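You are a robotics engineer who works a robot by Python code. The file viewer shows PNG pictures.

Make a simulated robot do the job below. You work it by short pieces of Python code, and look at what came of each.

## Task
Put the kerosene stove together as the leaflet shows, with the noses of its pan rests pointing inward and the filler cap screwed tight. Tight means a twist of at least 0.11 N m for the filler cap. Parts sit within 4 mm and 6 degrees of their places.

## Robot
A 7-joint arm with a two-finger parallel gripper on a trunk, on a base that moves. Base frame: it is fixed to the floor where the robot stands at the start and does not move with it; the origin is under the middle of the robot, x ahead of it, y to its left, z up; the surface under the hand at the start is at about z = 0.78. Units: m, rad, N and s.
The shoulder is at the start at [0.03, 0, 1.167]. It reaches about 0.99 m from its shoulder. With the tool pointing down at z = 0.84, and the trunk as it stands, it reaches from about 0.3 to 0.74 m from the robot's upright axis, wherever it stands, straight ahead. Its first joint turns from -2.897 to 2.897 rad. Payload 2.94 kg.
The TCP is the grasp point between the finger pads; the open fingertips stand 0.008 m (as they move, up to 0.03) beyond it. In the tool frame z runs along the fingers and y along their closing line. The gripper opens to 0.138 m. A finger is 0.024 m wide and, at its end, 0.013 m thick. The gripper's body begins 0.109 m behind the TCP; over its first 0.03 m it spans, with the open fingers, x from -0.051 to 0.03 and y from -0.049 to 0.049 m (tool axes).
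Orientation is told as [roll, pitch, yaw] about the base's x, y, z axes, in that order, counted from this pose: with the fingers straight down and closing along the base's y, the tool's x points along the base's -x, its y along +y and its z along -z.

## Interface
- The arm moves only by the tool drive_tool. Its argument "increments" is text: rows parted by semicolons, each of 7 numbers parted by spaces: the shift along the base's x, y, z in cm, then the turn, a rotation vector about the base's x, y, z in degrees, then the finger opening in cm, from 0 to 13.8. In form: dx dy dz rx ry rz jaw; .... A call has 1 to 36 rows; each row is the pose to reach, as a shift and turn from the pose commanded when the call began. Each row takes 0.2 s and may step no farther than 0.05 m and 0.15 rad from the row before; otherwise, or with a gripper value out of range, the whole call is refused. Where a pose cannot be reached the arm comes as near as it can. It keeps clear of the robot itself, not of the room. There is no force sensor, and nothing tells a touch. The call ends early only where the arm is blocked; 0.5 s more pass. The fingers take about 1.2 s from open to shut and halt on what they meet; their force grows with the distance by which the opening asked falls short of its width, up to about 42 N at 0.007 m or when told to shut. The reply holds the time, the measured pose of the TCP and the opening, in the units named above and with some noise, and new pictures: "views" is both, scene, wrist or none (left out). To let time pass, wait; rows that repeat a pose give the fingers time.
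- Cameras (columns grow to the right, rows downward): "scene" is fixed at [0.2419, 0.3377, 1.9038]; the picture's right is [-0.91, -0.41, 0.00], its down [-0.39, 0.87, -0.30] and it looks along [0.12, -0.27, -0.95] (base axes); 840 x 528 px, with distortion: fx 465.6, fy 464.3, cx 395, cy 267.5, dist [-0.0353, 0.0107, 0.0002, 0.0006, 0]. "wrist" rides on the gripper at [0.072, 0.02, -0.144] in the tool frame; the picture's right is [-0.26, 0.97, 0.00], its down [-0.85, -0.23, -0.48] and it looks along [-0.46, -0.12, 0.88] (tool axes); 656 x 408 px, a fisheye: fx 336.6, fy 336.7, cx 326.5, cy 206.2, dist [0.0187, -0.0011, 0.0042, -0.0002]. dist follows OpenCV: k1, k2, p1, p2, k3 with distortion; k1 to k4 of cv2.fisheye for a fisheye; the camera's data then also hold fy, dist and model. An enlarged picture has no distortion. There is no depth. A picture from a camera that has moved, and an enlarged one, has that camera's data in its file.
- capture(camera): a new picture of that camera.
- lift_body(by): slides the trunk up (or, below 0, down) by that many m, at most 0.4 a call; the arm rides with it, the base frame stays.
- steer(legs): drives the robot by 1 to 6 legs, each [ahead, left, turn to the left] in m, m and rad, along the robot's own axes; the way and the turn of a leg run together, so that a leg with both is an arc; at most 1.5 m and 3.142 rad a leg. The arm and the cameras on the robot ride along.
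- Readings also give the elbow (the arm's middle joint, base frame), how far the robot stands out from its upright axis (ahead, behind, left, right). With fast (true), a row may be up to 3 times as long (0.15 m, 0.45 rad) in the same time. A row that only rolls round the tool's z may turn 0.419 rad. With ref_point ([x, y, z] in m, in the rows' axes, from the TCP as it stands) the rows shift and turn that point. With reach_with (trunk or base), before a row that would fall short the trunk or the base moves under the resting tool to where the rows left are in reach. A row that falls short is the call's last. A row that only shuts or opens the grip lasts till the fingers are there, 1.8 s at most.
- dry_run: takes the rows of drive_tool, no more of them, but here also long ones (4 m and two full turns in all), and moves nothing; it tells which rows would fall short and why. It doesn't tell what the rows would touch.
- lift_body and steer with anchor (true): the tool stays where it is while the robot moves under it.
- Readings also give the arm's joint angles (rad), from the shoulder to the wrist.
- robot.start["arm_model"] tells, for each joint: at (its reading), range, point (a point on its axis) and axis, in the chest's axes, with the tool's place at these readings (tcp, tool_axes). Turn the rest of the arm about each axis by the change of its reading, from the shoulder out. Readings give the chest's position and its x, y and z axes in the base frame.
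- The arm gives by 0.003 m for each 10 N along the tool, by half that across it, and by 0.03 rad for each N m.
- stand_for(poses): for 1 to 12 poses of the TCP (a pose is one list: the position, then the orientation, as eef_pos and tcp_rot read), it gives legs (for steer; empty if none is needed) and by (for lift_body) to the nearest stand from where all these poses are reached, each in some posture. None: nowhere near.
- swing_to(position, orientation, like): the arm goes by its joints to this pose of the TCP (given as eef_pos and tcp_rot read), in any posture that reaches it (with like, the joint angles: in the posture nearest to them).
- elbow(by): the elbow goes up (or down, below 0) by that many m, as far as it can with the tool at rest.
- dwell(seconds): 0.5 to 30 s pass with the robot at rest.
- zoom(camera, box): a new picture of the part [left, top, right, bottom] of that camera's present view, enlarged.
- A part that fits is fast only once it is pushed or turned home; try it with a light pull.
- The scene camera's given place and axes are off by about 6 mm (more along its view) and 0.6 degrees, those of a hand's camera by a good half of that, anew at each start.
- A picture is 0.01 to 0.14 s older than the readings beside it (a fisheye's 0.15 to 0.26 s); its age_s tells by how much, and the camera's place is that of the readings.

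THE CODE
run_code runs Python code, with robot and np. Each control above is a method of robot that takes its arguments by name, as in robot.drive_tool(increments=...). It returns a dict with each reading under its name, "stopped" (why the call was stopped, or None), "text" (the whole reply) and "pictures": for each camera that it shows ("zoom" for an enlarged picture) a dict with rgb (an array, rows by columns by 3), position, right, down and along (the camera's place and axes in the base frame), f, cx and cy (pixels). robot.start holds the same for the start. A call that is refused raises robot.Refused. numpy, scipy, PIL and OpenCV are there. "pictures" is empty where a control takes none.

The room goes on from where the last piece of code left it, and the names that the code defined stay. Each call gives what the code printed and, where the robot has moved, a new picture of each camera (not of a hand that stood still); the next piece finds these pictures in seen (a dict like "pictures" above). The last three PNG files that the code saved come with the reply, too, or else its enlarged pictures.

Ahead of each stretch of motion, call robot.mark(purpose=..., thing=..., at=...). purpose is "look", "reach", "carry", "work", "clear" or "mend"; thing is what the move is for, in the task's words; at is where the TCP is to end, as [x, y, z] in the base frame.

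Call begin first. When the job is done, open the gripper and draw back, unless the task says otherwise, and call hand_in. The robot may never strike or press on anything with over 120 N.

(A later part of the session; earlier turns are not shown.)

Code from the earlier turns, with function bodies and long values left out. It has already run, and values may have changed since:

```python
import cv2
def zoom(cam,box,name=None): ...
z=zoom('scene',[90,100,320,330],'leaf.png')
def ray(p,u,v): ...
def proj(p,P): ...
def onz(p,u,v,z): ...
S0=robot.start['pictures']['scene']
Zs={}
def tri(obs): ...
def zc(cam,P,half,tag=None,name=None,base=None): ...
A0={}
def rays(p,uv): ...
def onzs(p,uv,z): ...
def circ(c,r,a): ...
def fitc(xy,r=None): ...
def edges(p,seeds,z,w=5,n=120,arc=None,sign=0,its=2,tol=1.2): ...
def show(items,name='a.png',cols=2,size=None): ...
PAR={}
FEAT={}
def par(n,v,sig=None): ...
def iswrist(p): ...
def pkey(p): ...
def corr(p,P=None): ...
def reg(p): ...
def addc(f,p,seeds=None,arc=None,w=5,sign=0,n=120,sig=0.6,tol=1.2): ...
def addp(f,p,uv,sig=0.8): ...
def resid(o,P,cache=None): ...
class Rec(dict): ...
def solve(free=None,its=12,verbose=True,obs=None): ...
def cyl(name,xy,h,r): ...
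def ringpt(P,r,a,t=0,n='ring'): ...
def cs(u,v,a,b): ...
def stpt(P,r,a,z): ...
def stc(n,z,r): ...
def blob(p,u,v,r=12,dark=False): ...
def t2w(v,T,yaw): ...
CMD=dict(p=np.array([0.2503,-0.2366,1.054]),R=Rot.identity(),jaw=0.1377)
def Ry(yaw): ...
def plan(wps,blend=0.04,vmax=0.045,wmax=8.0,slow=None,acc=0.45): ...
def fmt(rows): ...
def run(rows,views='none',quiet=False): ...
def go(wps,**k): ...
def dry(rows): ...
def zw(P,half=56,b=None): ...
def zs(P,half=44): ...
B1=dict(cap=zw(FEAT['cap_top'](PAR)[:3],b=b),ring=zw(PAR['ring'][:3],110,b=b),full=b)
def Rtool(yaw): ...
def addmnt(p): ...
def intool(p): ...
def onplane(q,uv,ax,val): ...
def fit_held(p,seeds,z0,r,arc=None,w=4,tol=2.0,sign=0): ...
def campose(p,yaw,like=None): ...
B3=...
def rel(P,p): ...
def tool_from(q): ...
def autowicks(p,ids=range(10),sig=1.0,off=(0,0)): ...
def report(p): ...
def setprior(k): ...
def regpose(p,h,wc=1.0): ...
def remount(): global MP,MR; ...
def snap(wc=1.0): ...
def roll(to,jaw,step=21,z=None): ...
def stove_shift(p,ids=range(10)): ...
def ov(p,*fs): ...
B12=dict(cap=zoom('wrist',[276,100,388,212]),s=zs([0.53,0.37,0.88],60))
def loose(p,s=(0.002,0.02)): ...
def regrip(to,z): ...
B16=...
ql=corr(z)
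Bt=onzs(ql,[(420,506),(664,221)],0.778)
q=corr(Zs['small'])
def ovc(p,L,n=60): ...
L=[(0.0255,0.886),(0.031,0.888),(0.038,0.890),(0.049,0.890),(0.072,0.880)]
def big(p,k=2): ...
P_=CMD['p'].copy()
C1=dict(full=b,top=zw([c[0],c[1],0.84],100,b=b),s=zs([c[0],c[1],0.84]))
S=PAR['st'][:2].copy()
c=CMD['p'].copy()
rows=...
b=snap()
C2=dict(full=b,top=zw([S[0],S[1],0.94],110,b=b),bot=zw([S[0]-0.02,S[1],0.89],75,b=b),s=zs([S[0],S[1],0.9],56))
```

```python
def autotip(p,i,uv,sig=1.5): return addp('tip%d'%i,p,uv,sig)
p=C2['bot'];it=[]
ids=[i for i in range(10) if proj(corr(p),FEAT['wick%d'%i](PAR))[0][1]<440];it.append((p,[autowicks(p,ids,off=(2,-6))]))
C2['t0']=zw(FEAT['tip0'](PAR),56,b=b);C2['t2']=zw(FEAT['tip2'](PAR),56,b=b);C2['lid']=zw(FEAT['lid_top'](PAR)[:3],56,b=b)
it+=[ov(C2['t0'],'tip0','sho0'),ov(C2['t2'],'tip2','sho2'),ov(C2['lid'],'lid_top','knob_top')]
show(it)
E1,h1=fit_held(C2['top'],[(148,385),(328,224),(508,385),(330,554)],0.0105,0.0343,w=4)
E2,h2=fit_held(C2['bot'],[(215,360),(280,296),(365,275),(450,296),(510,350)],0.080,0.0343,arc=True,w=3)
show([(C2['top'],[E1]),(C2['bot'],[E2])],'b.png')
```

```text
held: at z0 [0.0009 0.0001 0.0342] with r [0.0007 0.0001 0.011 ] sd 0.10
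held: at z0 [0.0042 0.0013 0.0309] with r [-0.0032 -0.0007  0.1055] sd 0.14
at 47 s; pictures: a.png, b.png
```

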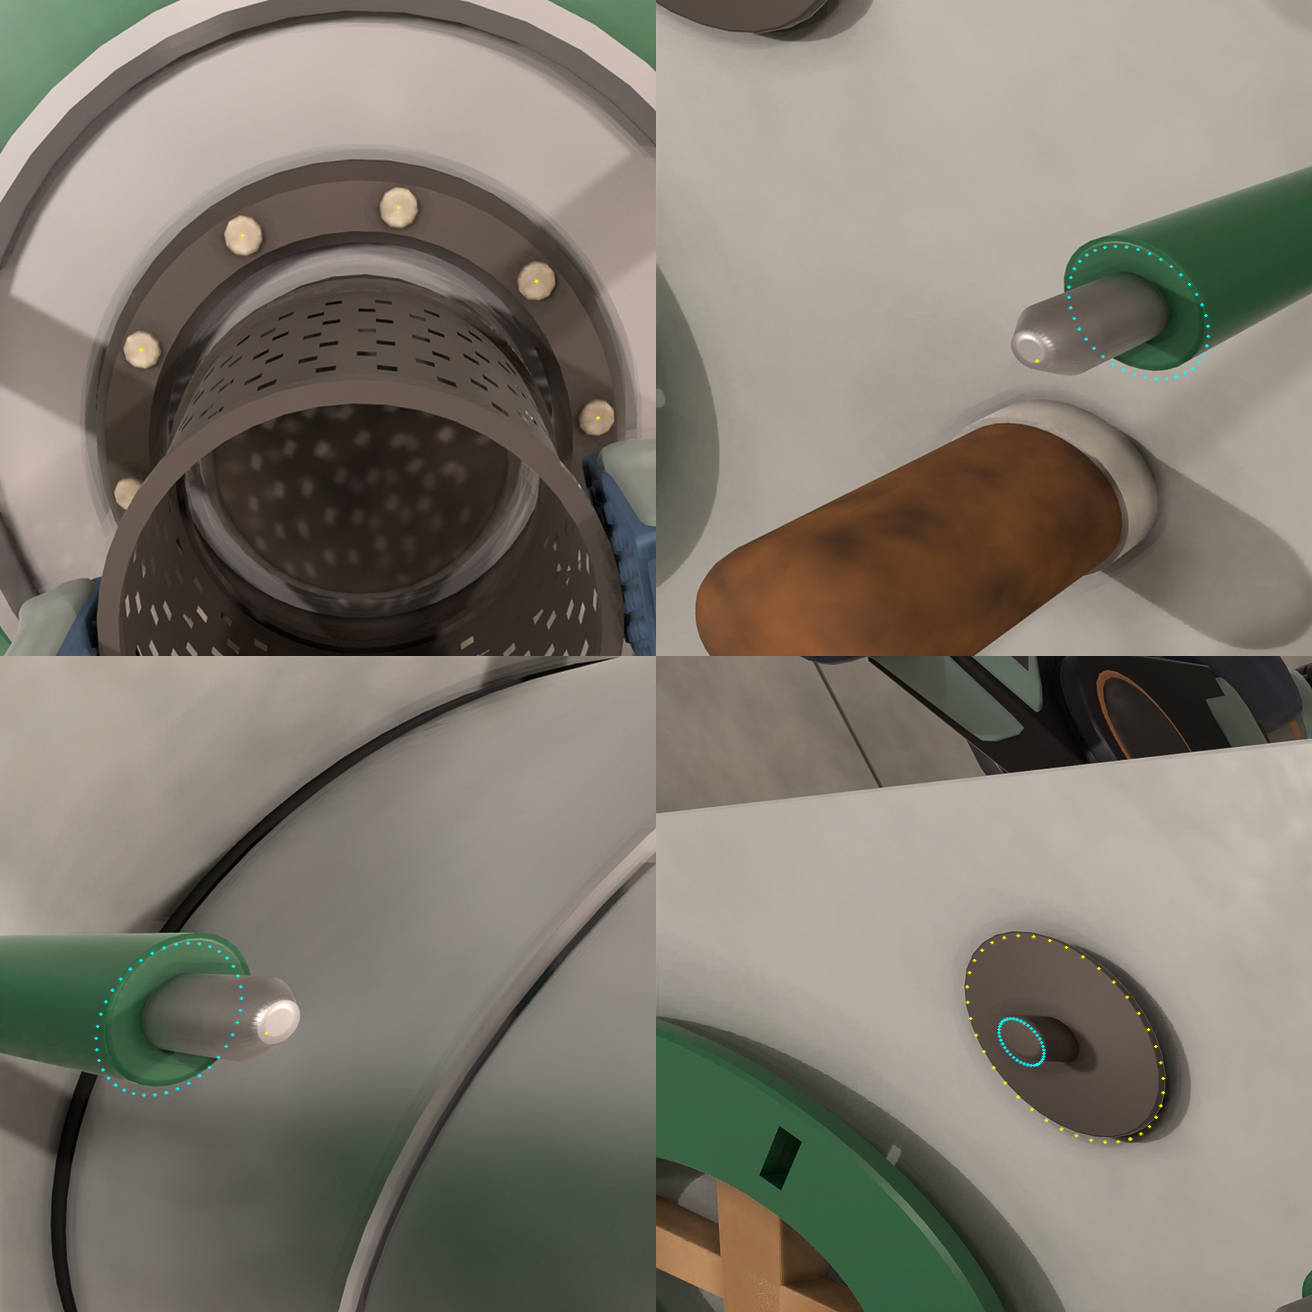

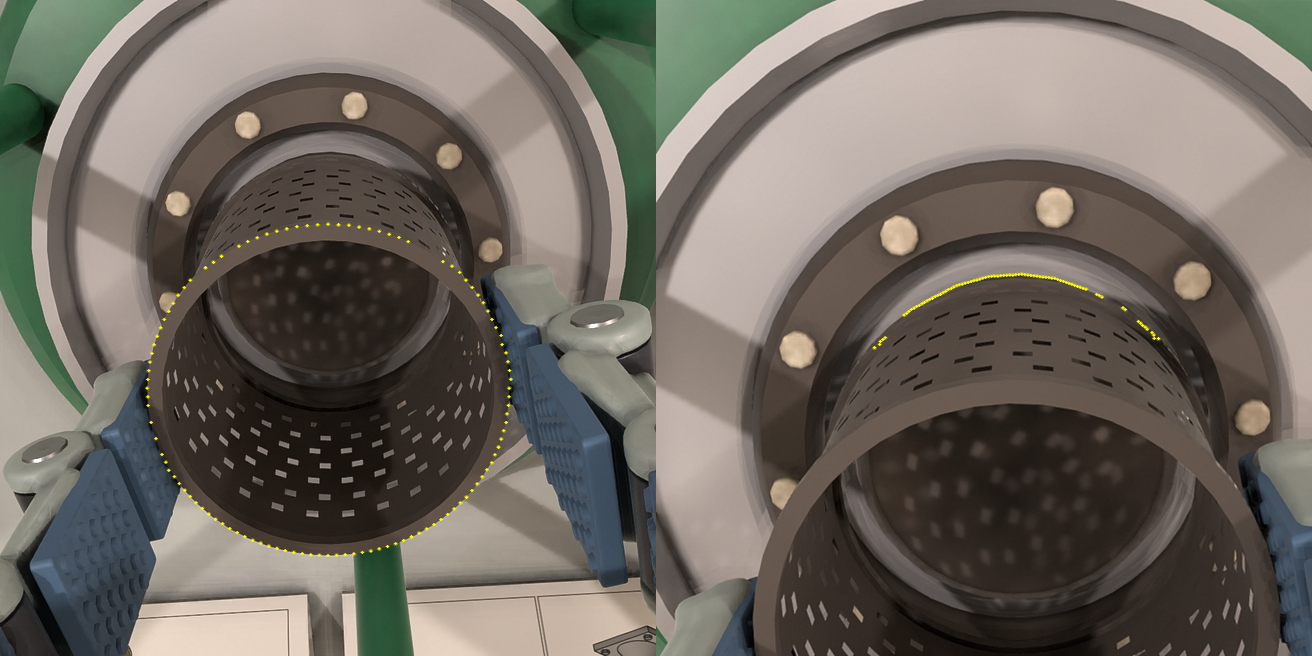

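```python
addp('tip0',C2['t0'],(374,346),1.2);addp('tip2',C2['t2'],(277,365),1.2)
e0=addc('sho0',C2['t0'],[(410,288),(420,250),(460,237),(520,270),(547,330),(510,371),(462,357)],arc=True,w=4,sig=1.2,tol=2)
e2=addc('sho2',C2['t2'],[(248,315),(235,288),(195,277),(125,320),(107,385),(150,429),(215,402)],arc=True,w=4,sig=1.2,tol=2)
e3=addc('lid_top',C2['lid'],[(350,277),(315,300),(311,350),(350,420),(420,475),(460,481)],arc=True,w=3,sig=1.0)
solve(verbose=['st','tz','w_r','w_t','sho','tip','wick','lid','lid_hr','knob_hr','ring_g']);report(C2['bot'])
st_t=rel([*PAR['st'][:2],0.885],C2['bot']);print('seat in tool',st_t)
d=Rtool(CMD['yaw'])@(st_t-[0.0009,0.0001,0]);print('move',d)
show([(C2['t0'],[e0]),(C2['t2'],[e2]),(C2['lid'],[e3])],cols=3)
```

```text
sho0 113 [0.517  0.3203 0.0081] sd 0.09
sho2 113 [0.534  0.4934 0.008 ] sd 0.10
lid_top 119 [0.4054 0.1191 0.036 ] sd 0.07
w_r [ 0.0002 -0.0124 -0.0058] +- [0.7 0.7 0.9]
w_t [-0.0001  0.0026  0.0002] +- [0.3 1.1 2. ]
tz [0.7782] +- [2.3]
lid [0.4071 0.1192] +- [0.3 0.3]
lid_hr [0.0082 0.0363] +- [0.5 0.1]
knob_hr [0.0273 0.0078] +- [0.5 0.1]
ring_g [0.0999 0.0048 0.117  0.06   0.0751 0.1037 0.0039] +- [    0.1     0.1 10000.  10000.      0.2     0.2     0.1]
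st [ 0.5759  0.4017 -2.1906] +- [0.3 0.3 1. ]
tip [0.1    1.0101 0.002 ] +- [10000.      2.2 10000. ]
sho [0.9921 0.008 ] +- [2.2 0. ]
wick [ 0.0432  0.8918 -0.1046  0.003 ] +- [  0.1   2.3   1.1 995. ]
bad [(7, 'knob_top', 2.3), (108, 'tip0', 2.7)]
tool [0.5773 0.4014 0.9819] minus cmd [ 1.1  -0.   -0.11] rot err deg [ 0.05 -0.02  0.01]
seat in tool [0.0014 0.0002 0.0969]
move [-0.0005  0.0001 -0.0969]
at 47 s; pictures: a.png
```

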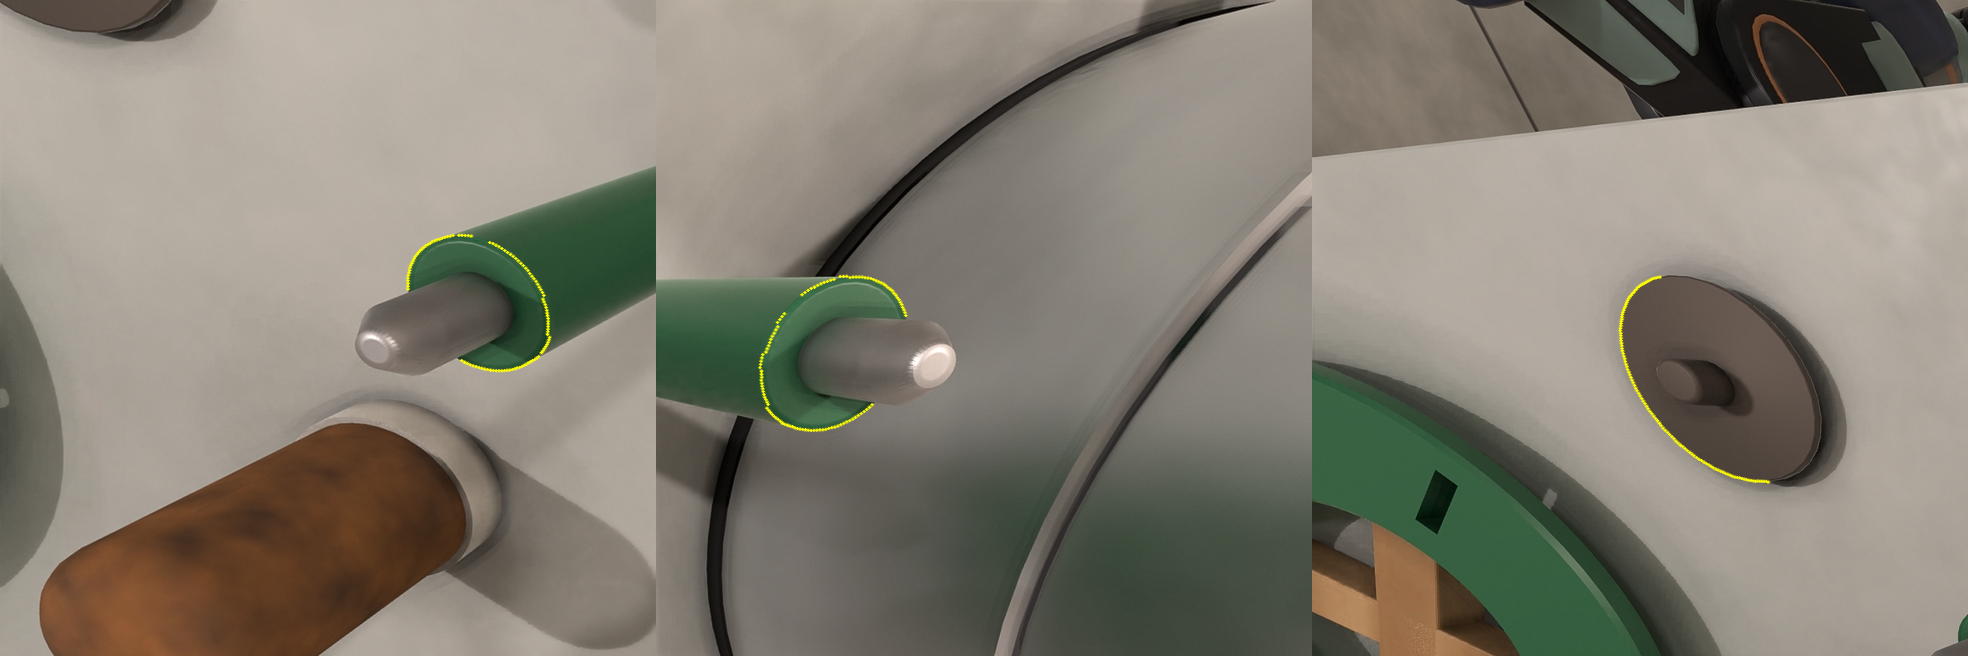

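```python
x,y=CMD['p'][:2]+d[:2]
robot.mark(purpose='carry',thing='inner perforated sleeve',at=[x,y,0.9595])
run(plan([(x,y,0.9595,0,0.064)],vmax=0.008))
b=snap(0.3);C3=dict(full=b,top=zw([S[0],S[1],0.93],110,b=b))
robot.mark(purpose='clear',thing='inner perforated sleeve',at=[x,y,0.9595])
run([[x,y,0.9595,0,0.086]])
b=snap();C4=dict(full=b,top=zw([S[0],S[1],0.93],110,b=b))
FEAT['in2']=lambda P:np.r_[P['st'][:2],0.880+0.0697,0.0343]
show([ov(C3['top'],'in2',*['wick%d'%i for i in range(10)]),ov(C4['top'],'in2',*['wick%d'%i for i in range(10)])])
```

```text
n 5 t 48.4 eef [0.575, 0.4008, 0.9624] err [-0.6 -0.7  2.9] rot [ 0.   -0.23 -0.11] w 0.0681 q [-0.817, 0.773, -0.405, 1.457, 0.337, 0.977, 0.33] chest z 1.1665
n 1 t 49.1 eef [0.5764, 0.4023, 0.9598] err [0.8 0.8 0.3] rot [ 0.   -0.23 -0.11] w 0.0864 q [-0.817, 0.775, -0.403, 1.461, 0.339, 0.97, 0.328] chest z 1.1663
at 49 s; pictures: scene, wrist, a.png
```

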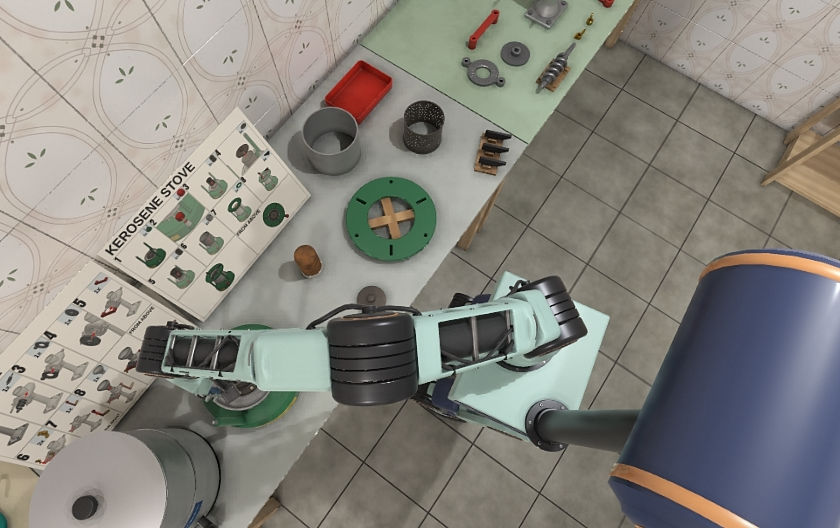

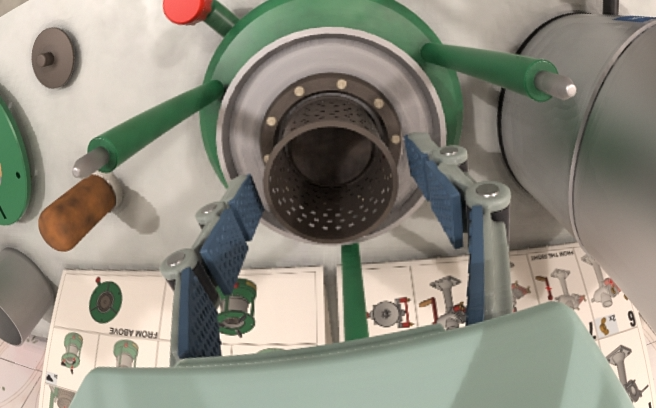

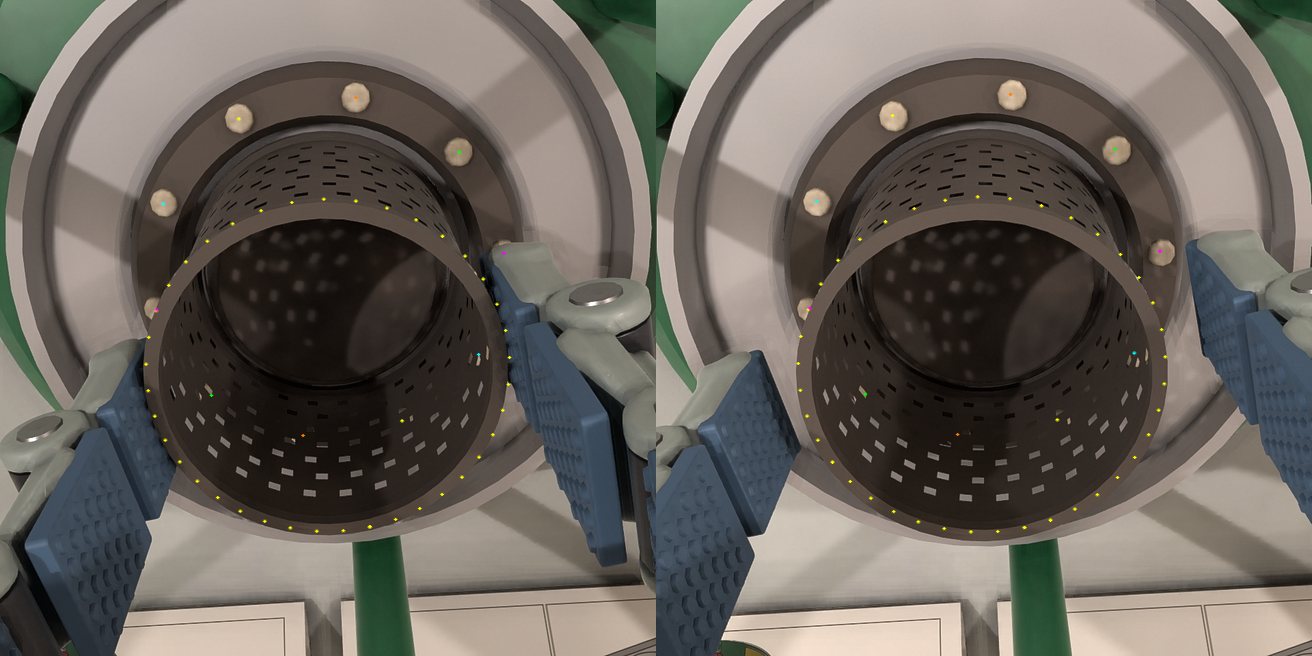

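```python
C4['t0']=zw(FEAT['tip0'](PAR),56,b=b);C4['t2']=zw(FEAT['tip2'](PAR),56,b=b);C4['bot']=zw([S[0]-0.03,S[1],0.885],56,b=b)
p=C4['top'];ids=[i for i in range(10) if proj(corr(p),FEAT['wick%d'%i](PAR))[0][1]<290];e=autowicks(p,ids)
par('in2',[*PAR['st'][:2],0.951]);FEAT['in2']=lambda P:np.r_[P['in2'],P['inner_hr'][1]]
e2=addc('in2',p,[(142,370),(326,203),(511,370),(328,541)],w=4)
solve(verbose=['st','in2','inner_hr']);report(p)
show([(p,[e,e2]),ov(C4['t0'],'tip0','sho0'),ov(C4['t2'],'tip2','sho2'),ovc(C4['bot'],[(0.0343,0.882),(0.036,0.882),(0.0495,0.880)])])
```

```text
in2 102 [0.5769 0.4014 0.0346] sd 0.05
inner_hr [0.07   0.0342] +- [0.7 0.1]
st [ 0.5759  0.4017 -2.1906] +- [0.3 0.3 1. ]
in2 [0.5761 0.4014 0.952 ] +- [0.4 0.3 2.3]
bad [(7, 'knob_top', 2.4), (108, 'tip0', 2.7)]
tool [0.5764 0.4013 0.9592] minus cmd [ 0.79 -0.16 -0.3 ] rot err deg [-0.04 -0.15 -0.11]
at 49 s; pictures: a.png
```

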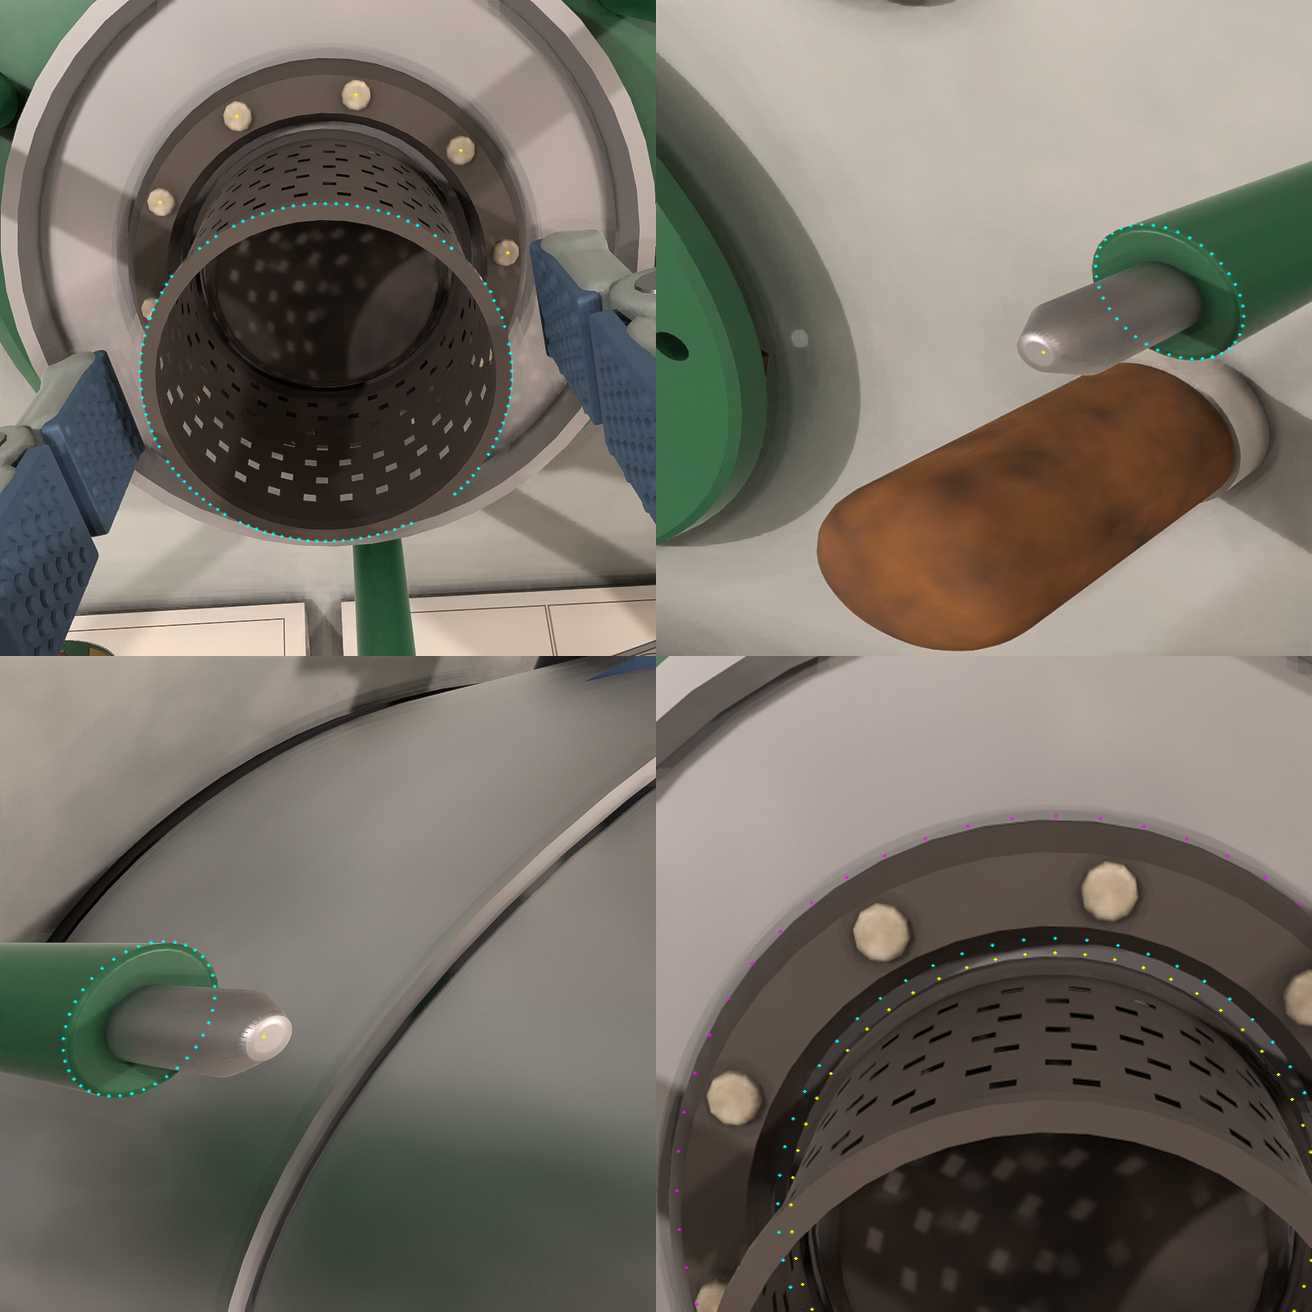

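```python
print('w=.060',onplane(intool(B1['fl']),[(443,137)],0,0.012),onplane(intool(B1['fr']),[(138,100)],0,0.012),onplane(intool(B1['fl']),[(443,137),(517,342)],1,-0.0305))
print('w=.033',onplane(intool(B16['cap']),[(127,358),(453,272)],0,0.012))
print('w=.086',onplane(intool(C4['top']),[(106,351),(530,243)],0,0.012))
print('w=.138',onplane(intool(A0['wring']),[(281,61)],0,0.012),onplane(intool(Zs['wrests']),[(141,482)],0,0.012),onplane(intool(Zs['wrests']),[(141,482),(206,606)],1,-0.069))
P_=CMD['p'].copy();c=PAR['lid']
robot.mark(purpose='reach',thing='lid of the inner sleeve',at=[c[0],c[1],0.825])
rows=plan([(P_[0],P_[1],1.075,0,0.086),(0.475,0.235,1.075,0,0.05),(c[0],c[1],0.93,0,0.04),(c[0],c[1],0.826,0,0.036)],blend=[0.045,0.08,0.06],slow=(0.015,0.012))
print(rows);dry(rows)
```

```text
w=.060 [[ 0.012  -0.0296  0.0278]] [[0.012  0.0302 0.0281]] [[ 0.0109 -0.0305  0.031 ]
 [-0.0131 -0.0305  0.0302]]
w=.033 [[ 0.012  -0.0163  0.029 ]
 [ 0.012   0.0163  0.0297]]
w=.086 [[ 0.012  -0.0427  0.0243]
 [ 0.012   0.0432  0.0241]]
w=.138 [[0.012  0.0688 0.0071]] [[ 0.012  -0.0691  0.0081]] [[ 0.0121 -0.069   0.008 ]
 [-0.012  -0.069   0.0084]]
[[0.5756 0.4015 0.9699 0.     0.086 ]
 [0.5756 0.4015 1.     0.     0.086 ]
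 [0.575  0.4003 1.0437 0.     0.0858]
 [0.56   0.3756 1.0735 0.     0.0804]
 [0.5371 0.3378 1.075  0.     0.0722]
 [0.5142 0.2998 1.0749 0.     0.064 ]
 [0.4916 0.2623 1.069  0.     0.0565]
 [0.4706 0.2272 1.0525 0.     0.0506]
 [0.4525 0.1966 1.0262 0.     0.0468]
 [0.4371 0.1704 0.994  0.     0.0444]
 [0.4222 0.1449 0.9609 0.     0.0422]
 [0.4116 0.1268 0.9221 0.     0.04  ]
 [0.4073 0.1195 0.8792 0.     0.0381]
 [0.4071 0.1192 0.8485 0.     0.0369]
 [0.4071 0.1192 0.8346 0.     0.0363]
 [0.4071 0.1192 0.826  0.     0.036 ]]
every row is in reach
at 49 s; pictures: scene, wrist
```

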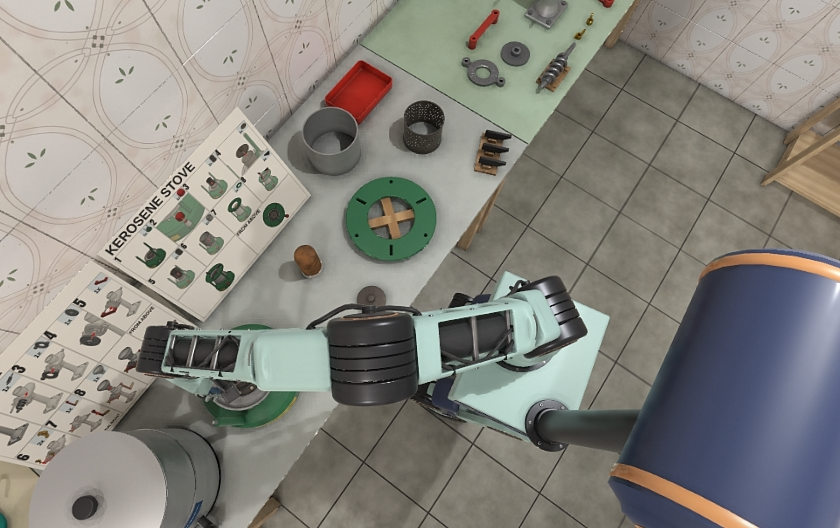

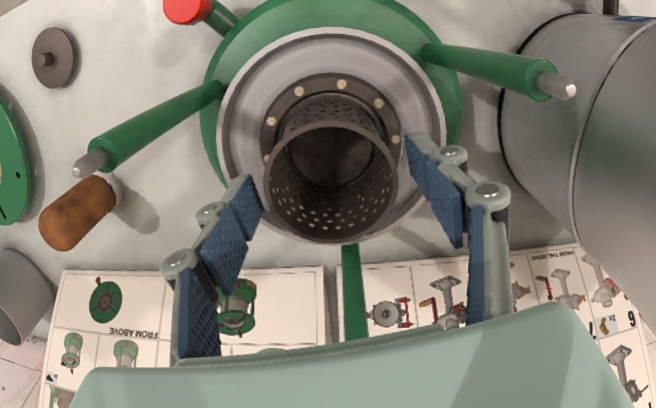

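```python
robot.mark(purpose='reach',thing='lid of the inner sleeve',at=[c[0],c[1],0.8195])
rows=plan([(P_[0],P_[1],1.07,0,0.086),(0.475,0.235,1.07,0,0.05),(c[0],c[1],0.93,0,0.04),(c[0],c[1],0.8195,0,0.034)],blend=[0.045,0.08,0.06],slow=(0.015,0.012))
rows=np.vstack([rows,[c[0],c[1],0.8195,0,0.010]])
run(rows)
b=snap();D1=dict(full=b,top=zw([c[0],c[1],0.79],85,b=b))
show([ov(D1['top'],'lid_top','knob_top')])
```

```text
n 17 t 53.4 eef [0.4077, 0.1185, 0.8202] err [ 0.6 -0.7  0.7] rot [ 0.06 -0.11  0.06] w 0.0155 q [-0.185, 0.644, -0.14, 2.382, 0.63, 0.145, -0.553] chest z 1.1681
at 53 s; pictures: scene, wrist, a.png
```

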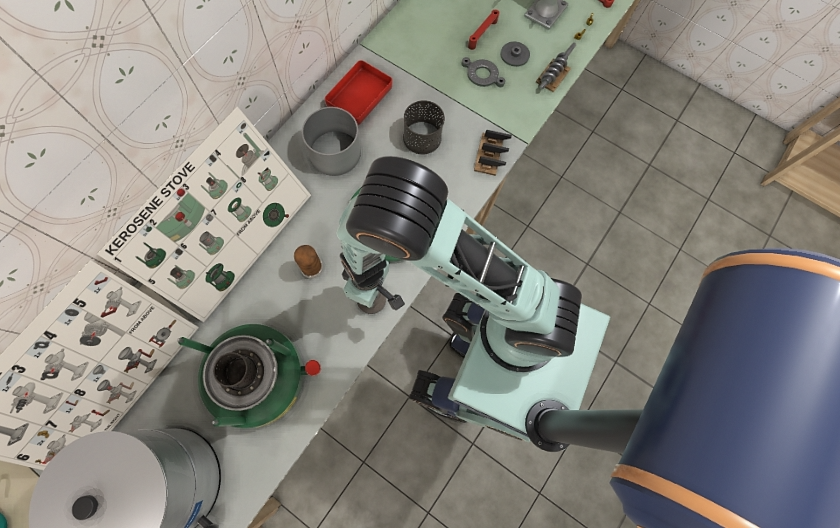

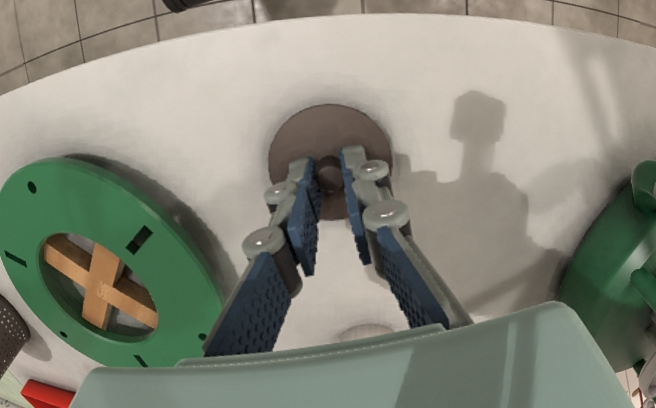

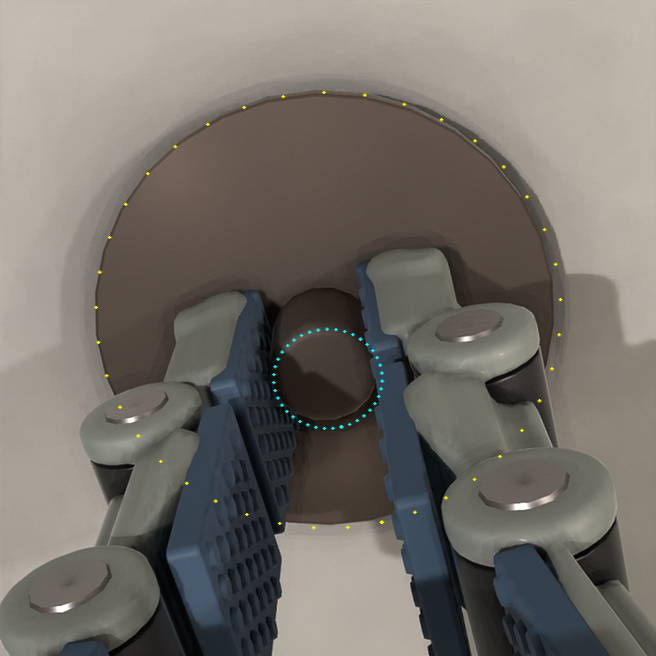

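```python
D1['ring']=zoom('wrist',[0,150,230,380])
D1['h2']=zw(FEAT['hole2'](PAR)[:3],56,b=b);D1['s1']=zw(FEAT['slot1_0'](PAR),56,b=b)
D1['s']=zs([S[0],S[1],0.92],56)
S=PAR['in2'][:2].copy();c=CMD['p'].copy()
robot.mark(purpose='carry',thing='lid of the inner sleeve',at=[S[0],S[1],0.988])
rows=plan([(c[0],c[1],0.92,0,0.010),(0.475,0.235,1.085,0,0.010),(S[0]-0.0005,S[1],1.085,0,0.010),(S[0]-0.0005,S[1],1.008,0,0.010)],blend=[0.06,0.08,0.04],slow=(0.008,0.006))
print(rows[:,:3]);run(rows)
b=snap();D2=dict(full=b,top=zw([S[0],S[1],0.96],90,b=b),t0=zw(FEAT['tip0'](PAR),56,b=b),t2=zw(FEAT['tip2'](PAR),56,b=b))
WK=['wick%d'%i for i in range(10)]
show([ov(D2['top'],'in2',*WK),ov(D2['t0'],'tip0','sho0'),ov(D2['t2'],'tip2','sho2'),ov(D1['ring'],'hole0','hole1','hole2')])
```

```text
[[0.4071 0.1192 0.8296]
 [0.4071 0.1192 0.8588]
 [0.4096 0.1235 0.9014]
 [0.4177 0.1373 0.9418]
 [0.4306 0.1593 0.9772]
 [0.4446 0.1831 1.011 ]
 [0.4593 0.2082 1.0434]
 [0.4776 0.239  1.0681]
 [0.4988 0.2743 1.0819]
 [0.5212 0.3115 1.085 ]
 [0.5438 0.3489 1.085 ]
 [0.5661 0.3857 1.0808]
 [0.5755 0.4014 1.0462]
 [0.5756 0.4014 1.0213]
 [0.5756 0.4014 1.0131]
 [0.5756 0.4014 1.008 ]]
n 16 t 57.0 eef [0.5758, 0.4019, 1.0085] err [0.2 0.5 0.5] rot [0.06 0.   0.11] w 0.0155 q [-0.859, 0.723, -0.475, 1.422, 0.351, 1.08, 0.319] chest z 1.1674
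at 57 s; pictures: scene, wrist, a.png
```

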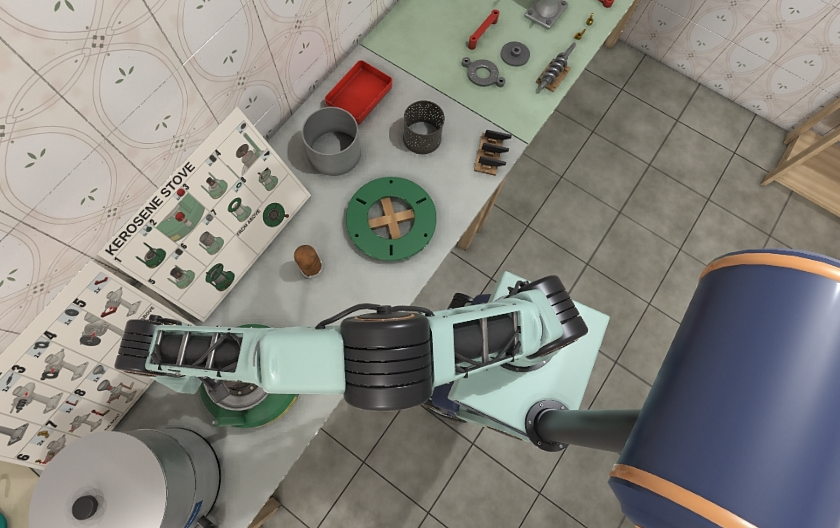

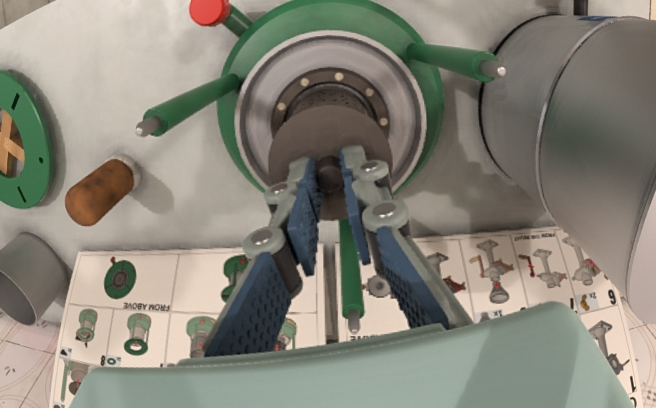

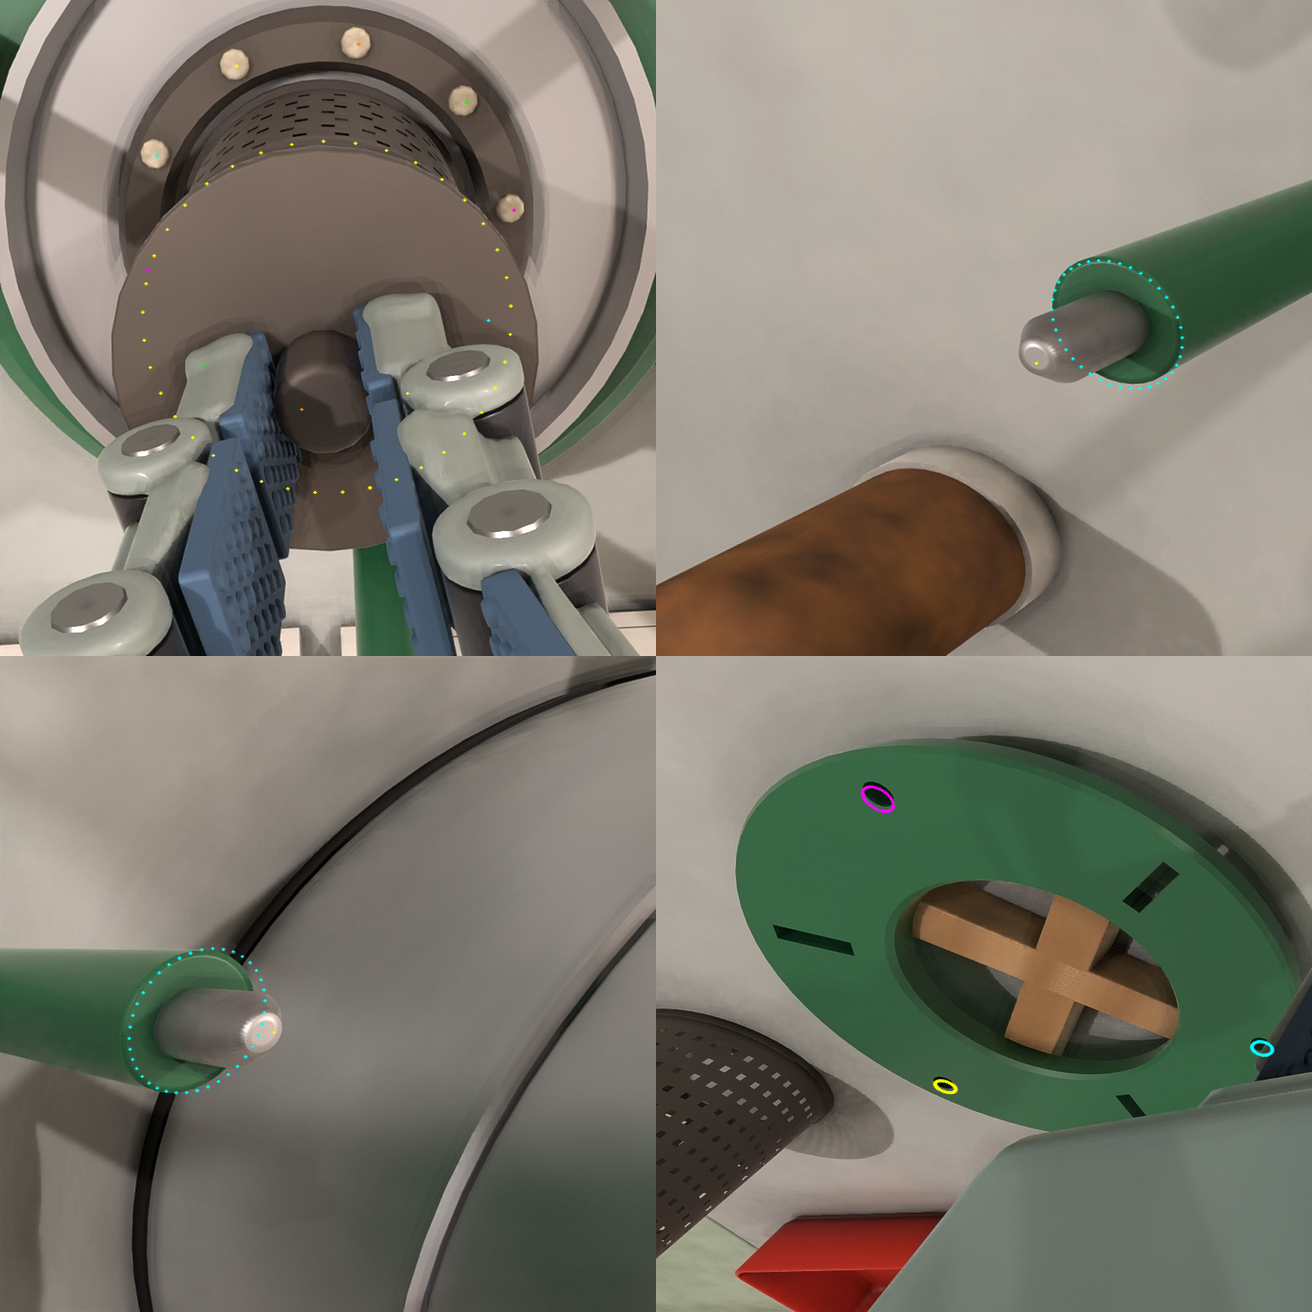

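```python
p=D2['top'];ids=[i for i in range(10) if proj(corr(p),FEAT['wick%d'%i](PAR))[0][1]<230];e=autowicks(p,ids,off=(-2,-2))
addp('tip0',D2['t0'],(379,355),1.5);addp('tip2',D2['t2'],(262,374),1.5)
D2['t1']=zw(FEAT['tip1'](PAR),56,b=b)
p=D1['ring']
er=[addc('hole2',p,[(207,133),(218,126),(238,145),(226,154)],w=3,n=40,sign=1),addc('hole0',p,[(277,425),(287,422),(300,432),(290,435)],w=3,n=40,sign=1)]
for n,uv in dict(slot1_0=(483,257),slot1_1=(466,245),slot1_2=(523,219),slot1_3=(508,206),slot2_0=(198,299),slot2_1=(194,286),slot2_2=(122,283),slot2_3=(117,269)).items():
    print(n,proj(corr(p),FEAT[n](PAR))[0].round(),uv)
solve(verbose=['st','in2','ring']);report(D2['top'])
E1,h1=fit_held(D2['top'],[(114,380),(125,270),(200,188),(328,152),(450,190),(520,270),(537,350)],0.0331,0.0363,w=4,arc=True)
E1b,h1b=fit_held(D1['top'],[(104,370),(105,245),(190,135),(326,93),(450,128),(535,215),(553,310)],0.0331,0.0363,w=4,arc=True)
st_t=rel(PAR['in2'],D2['top']);print(st_t)
show([(D2['top'],[e,E1]),ov(D2['t1'],'tip1','sho1'),(p,er),(D1['top'],[E1b])])
```

```text
hole2 40 [ 0.3532 -0.0831  0.0048] sd 0.04
hole0 40 [ 0.4943 -0.1812  0.0048] sd 0.06
slot1_0 [466. 249.] (483, 257)
slot1_1 [483. 261.] (466, 245)
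slot1_2 [507. 210.] (523, 219)
slot1_3 [524. 223.] (508, 206)
slot2_0 [199. 304.] (198, 299)
slot2_1 [195. 291.] (194, 286)
slot2_2 [123. 287.] (122, 283)
slot2_3 [117. 273.] (117, 269)
ring [ 0.4541 -0.0926  0.8058 -1.1271] +- [0.3 0.3 2.2 1. ]
st [ 0.5758  0.4017 -2.1911] +- [0.2 0.2 0.9]
in2 [0.576  0.4014 0.952 ] +- [0.4 0.3 2.3]
bad [(7, 'knob_top', 2.4), (108, 'tip0', 2.4)]
tool [0.576  0.4019 1.0086] minus cmd [0.43 0.47 0.63] rot err deg [-0.03  0.04  0.12]
held: at z0 [0.0008 0.0001 0.0358] with r [-0.0001 -0.0002  0.0354] sd 0.12
held: at z0 [0.0014 0.0002 0.0357] with r [ 0.0003 -0.0001  0.0361] sd 0.15
[-0.     -0.0005  0.0566]
at 57 s; pictures: a.png
```

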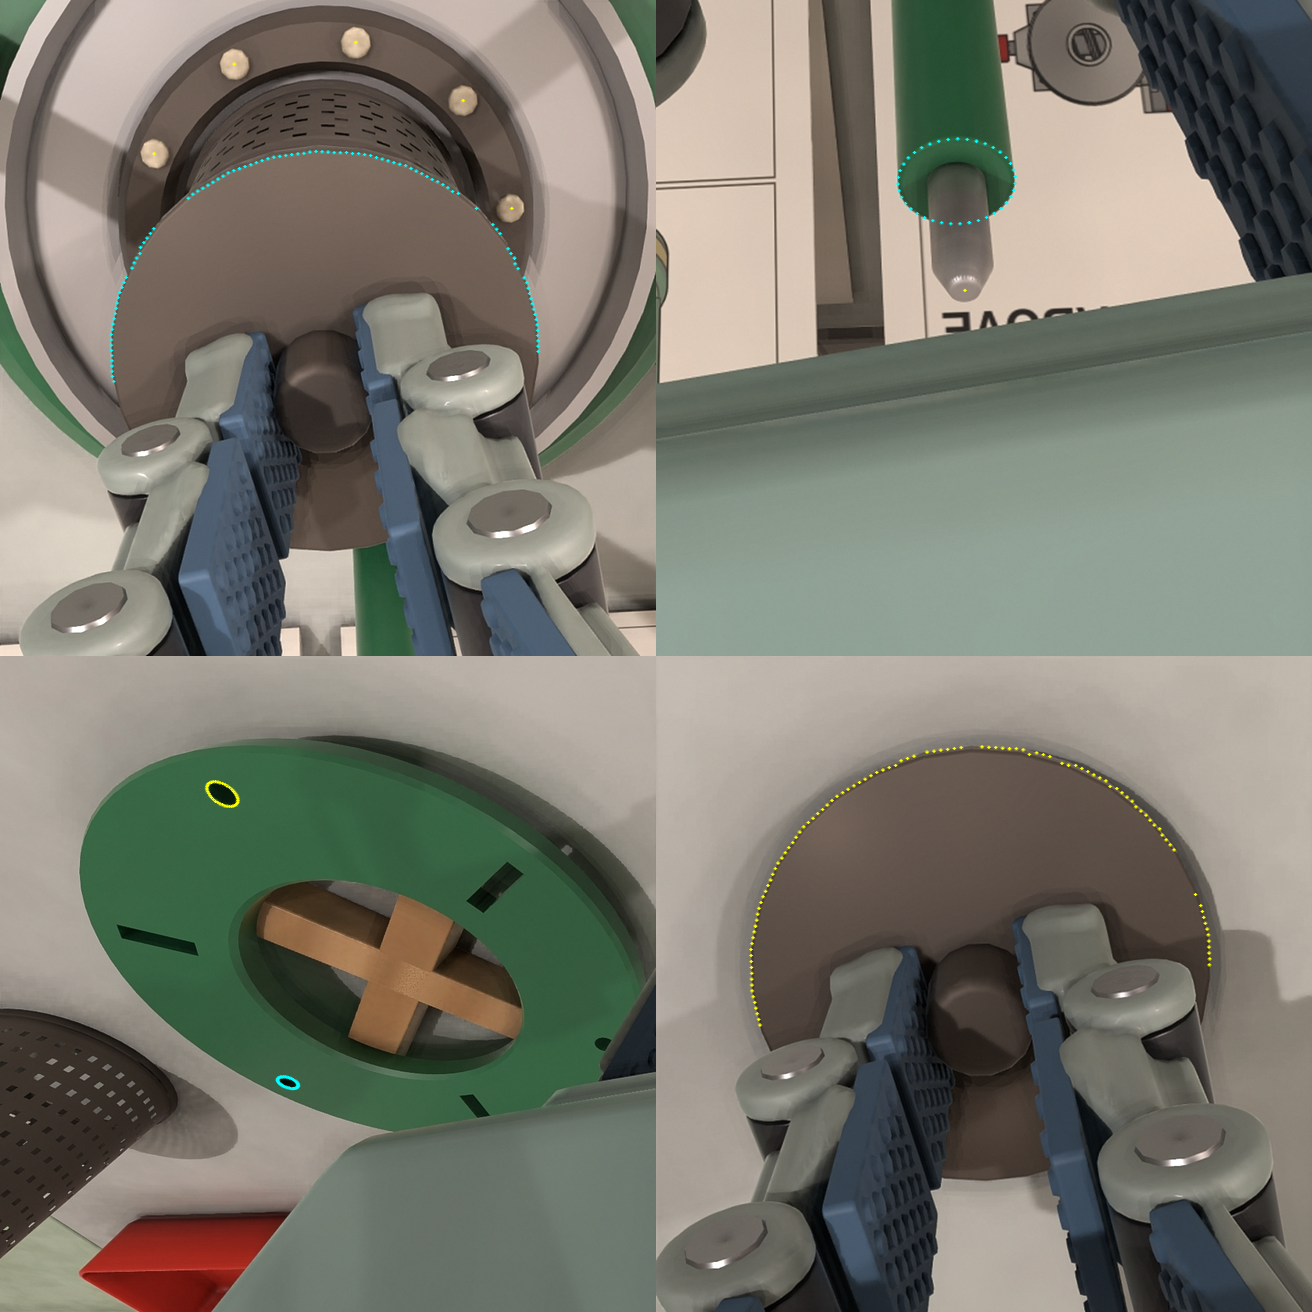

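```python
addp('tip1',D2['t1'],(308,292),1.5)
for n,uv in dict(slot1_1=(483,257),slot1_0=(466,245),slot1_3=(523,219),slot1_2=(508,206),slot2_0=(198,299),slot2_1=(194,286),slot2_2=(122,283),slot2_3=(117,269)).items(): addp(n,D1['ring'],uv,1.0)
x,y=CMD['p'][:2]+[0.0002,-0.0003]
robot.mark(purpose='carry',thing='lid of the inner sleeve',at=[x,y,0.987])
run(plan([(x,y,0.987,0,0.010)],vmax=0.007))
b=snap(0.1);D3=dict(full=b,top=zw([S[0],S[1],0.95],90,b=b))
robot.mark(purpose='clear',thing='lid of the inner sleeve',at=[x,y,0.987])
run([[x,y,0.987,0,0.034]])
b=snap();D4=dict(full=b,top=zw([S[0],S[1],0.95],90,b=b),t0=zw(FEAT['tip0'](PAR),56,b=b),t2=zw(FEAT['tip2'](PAR),56,b=b))
par('lid2',[S[0],S[1],0.955]);FEAT['lid2']=lambda P:np.r_[P['lid2'],P['lid_hr'][1]]
show([ov(D3['top'],'lid2',*WK),ov(D4['top'],'lid2',*WK)])
```

```text
n 6 t 58.5 eef [0.5761, 0.4019, 0.9881] err [0.3 0.8 1.1] rot [0.06 0.   0.11] w 0.0155 q [-0.852, 0.749, -0.463, 1.436, 0.36, 1.04, 0.312] chest z 1.1674
n 1 t 59.3 eef [0.5762, 0.4016, 0.9884] err [0.4 0.5 1.4] rot [0.17 0.   0.11] w 0.0337 q [-0.85, 0.749, -0.463, 1.438, 0.36, 1.04, 0.311] chest z 1.1674
at 59 s; pictures: scene, wrist, a.png
```

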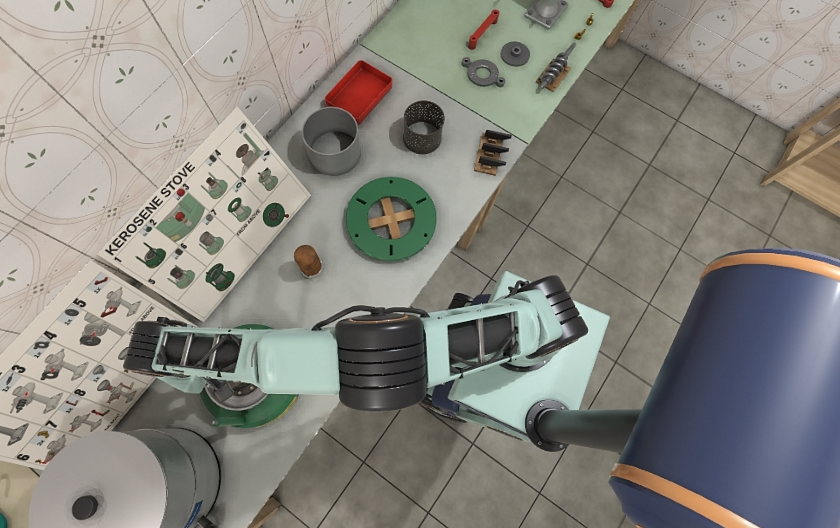

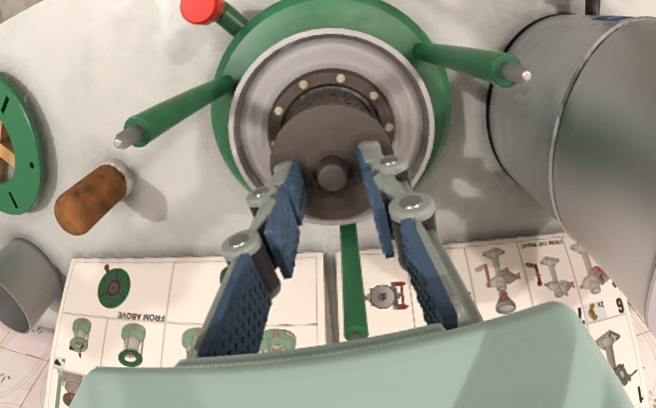

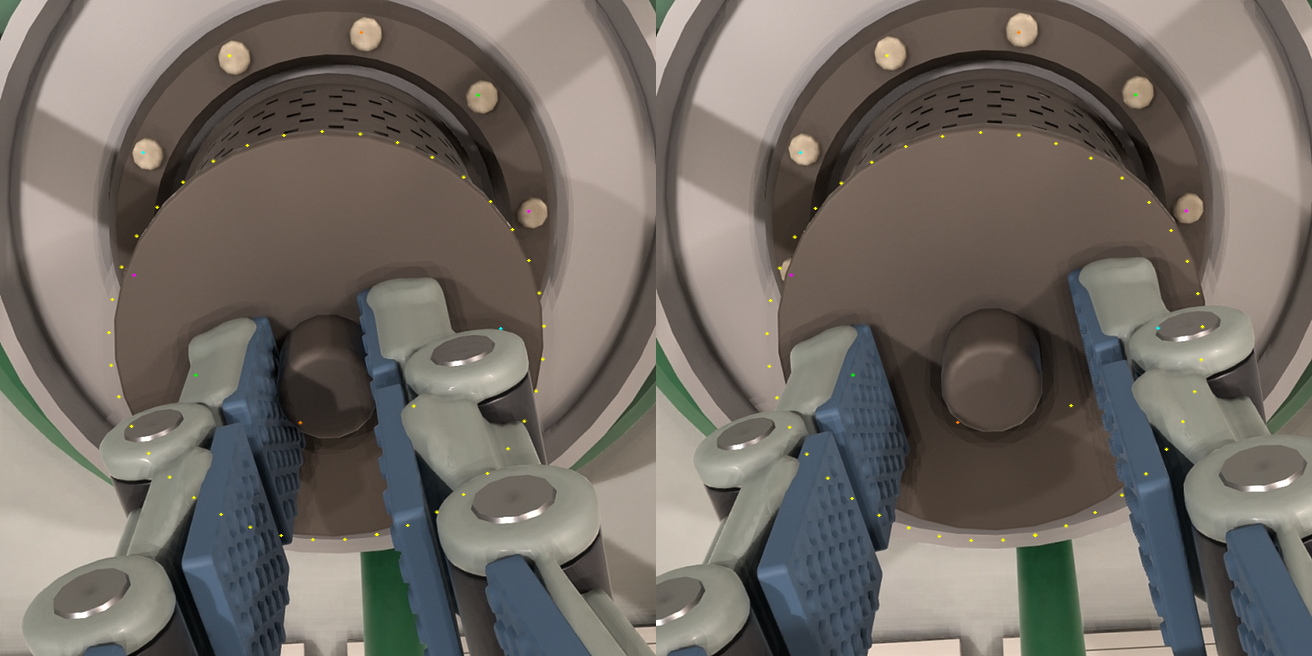

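```python
p=D4['top'];ids=[i for i in range(10) if proj(corr(p),FEAT['wick%d'%i](PAR))[0][1]<230];e=autowicks(p,ids,off=(2,-2))
e2=addc('lid2',p,[(124,380),(135,250),(210,162),(335,126),(460,165),(530,245),(546,300)],arc=True,w=4)
e3=addc('lid2',p,[(245,513),(340,530),(400,521),(462,490)],arc=True,w=3)
solve(verbose=['st','in2','lid2','lid_hr']);report(p)
show([(p,[e,e2,e3]),ov(D4['t0'],'tip0','sho0'),ov(D4['t2'],'tip2','sho2')],cols=3)
```

```text
lid2 94 [0.5742 0.403  0.0354] sd 0.09
lid2 120 [0.5748 0.403  0.0356] sd 0.05
lid_hr [0.0083 0.0363] +- [0.5 0.1]
st [ 0.5758  0.4017 -2.1909] +- [0.2 0.2 0.9]
in2 [0.576  0.4014 0.952 ] +- [0.4 0.3 2.3]
lid2 [0.576  0.4022 0.9522] +- [0.3 0.3 2.3]
bad [(7, 'knob_top', 2.4), (108, 'tip0', 2.4), (142, 'lid2', 1.1)]
tool [0.5766 0.4009 0.9876] minus cmd [ 0.86 -0.18  0.62] rot err deg [0.02 0.02 0.09]
at 59 s; pictures: a.png
```

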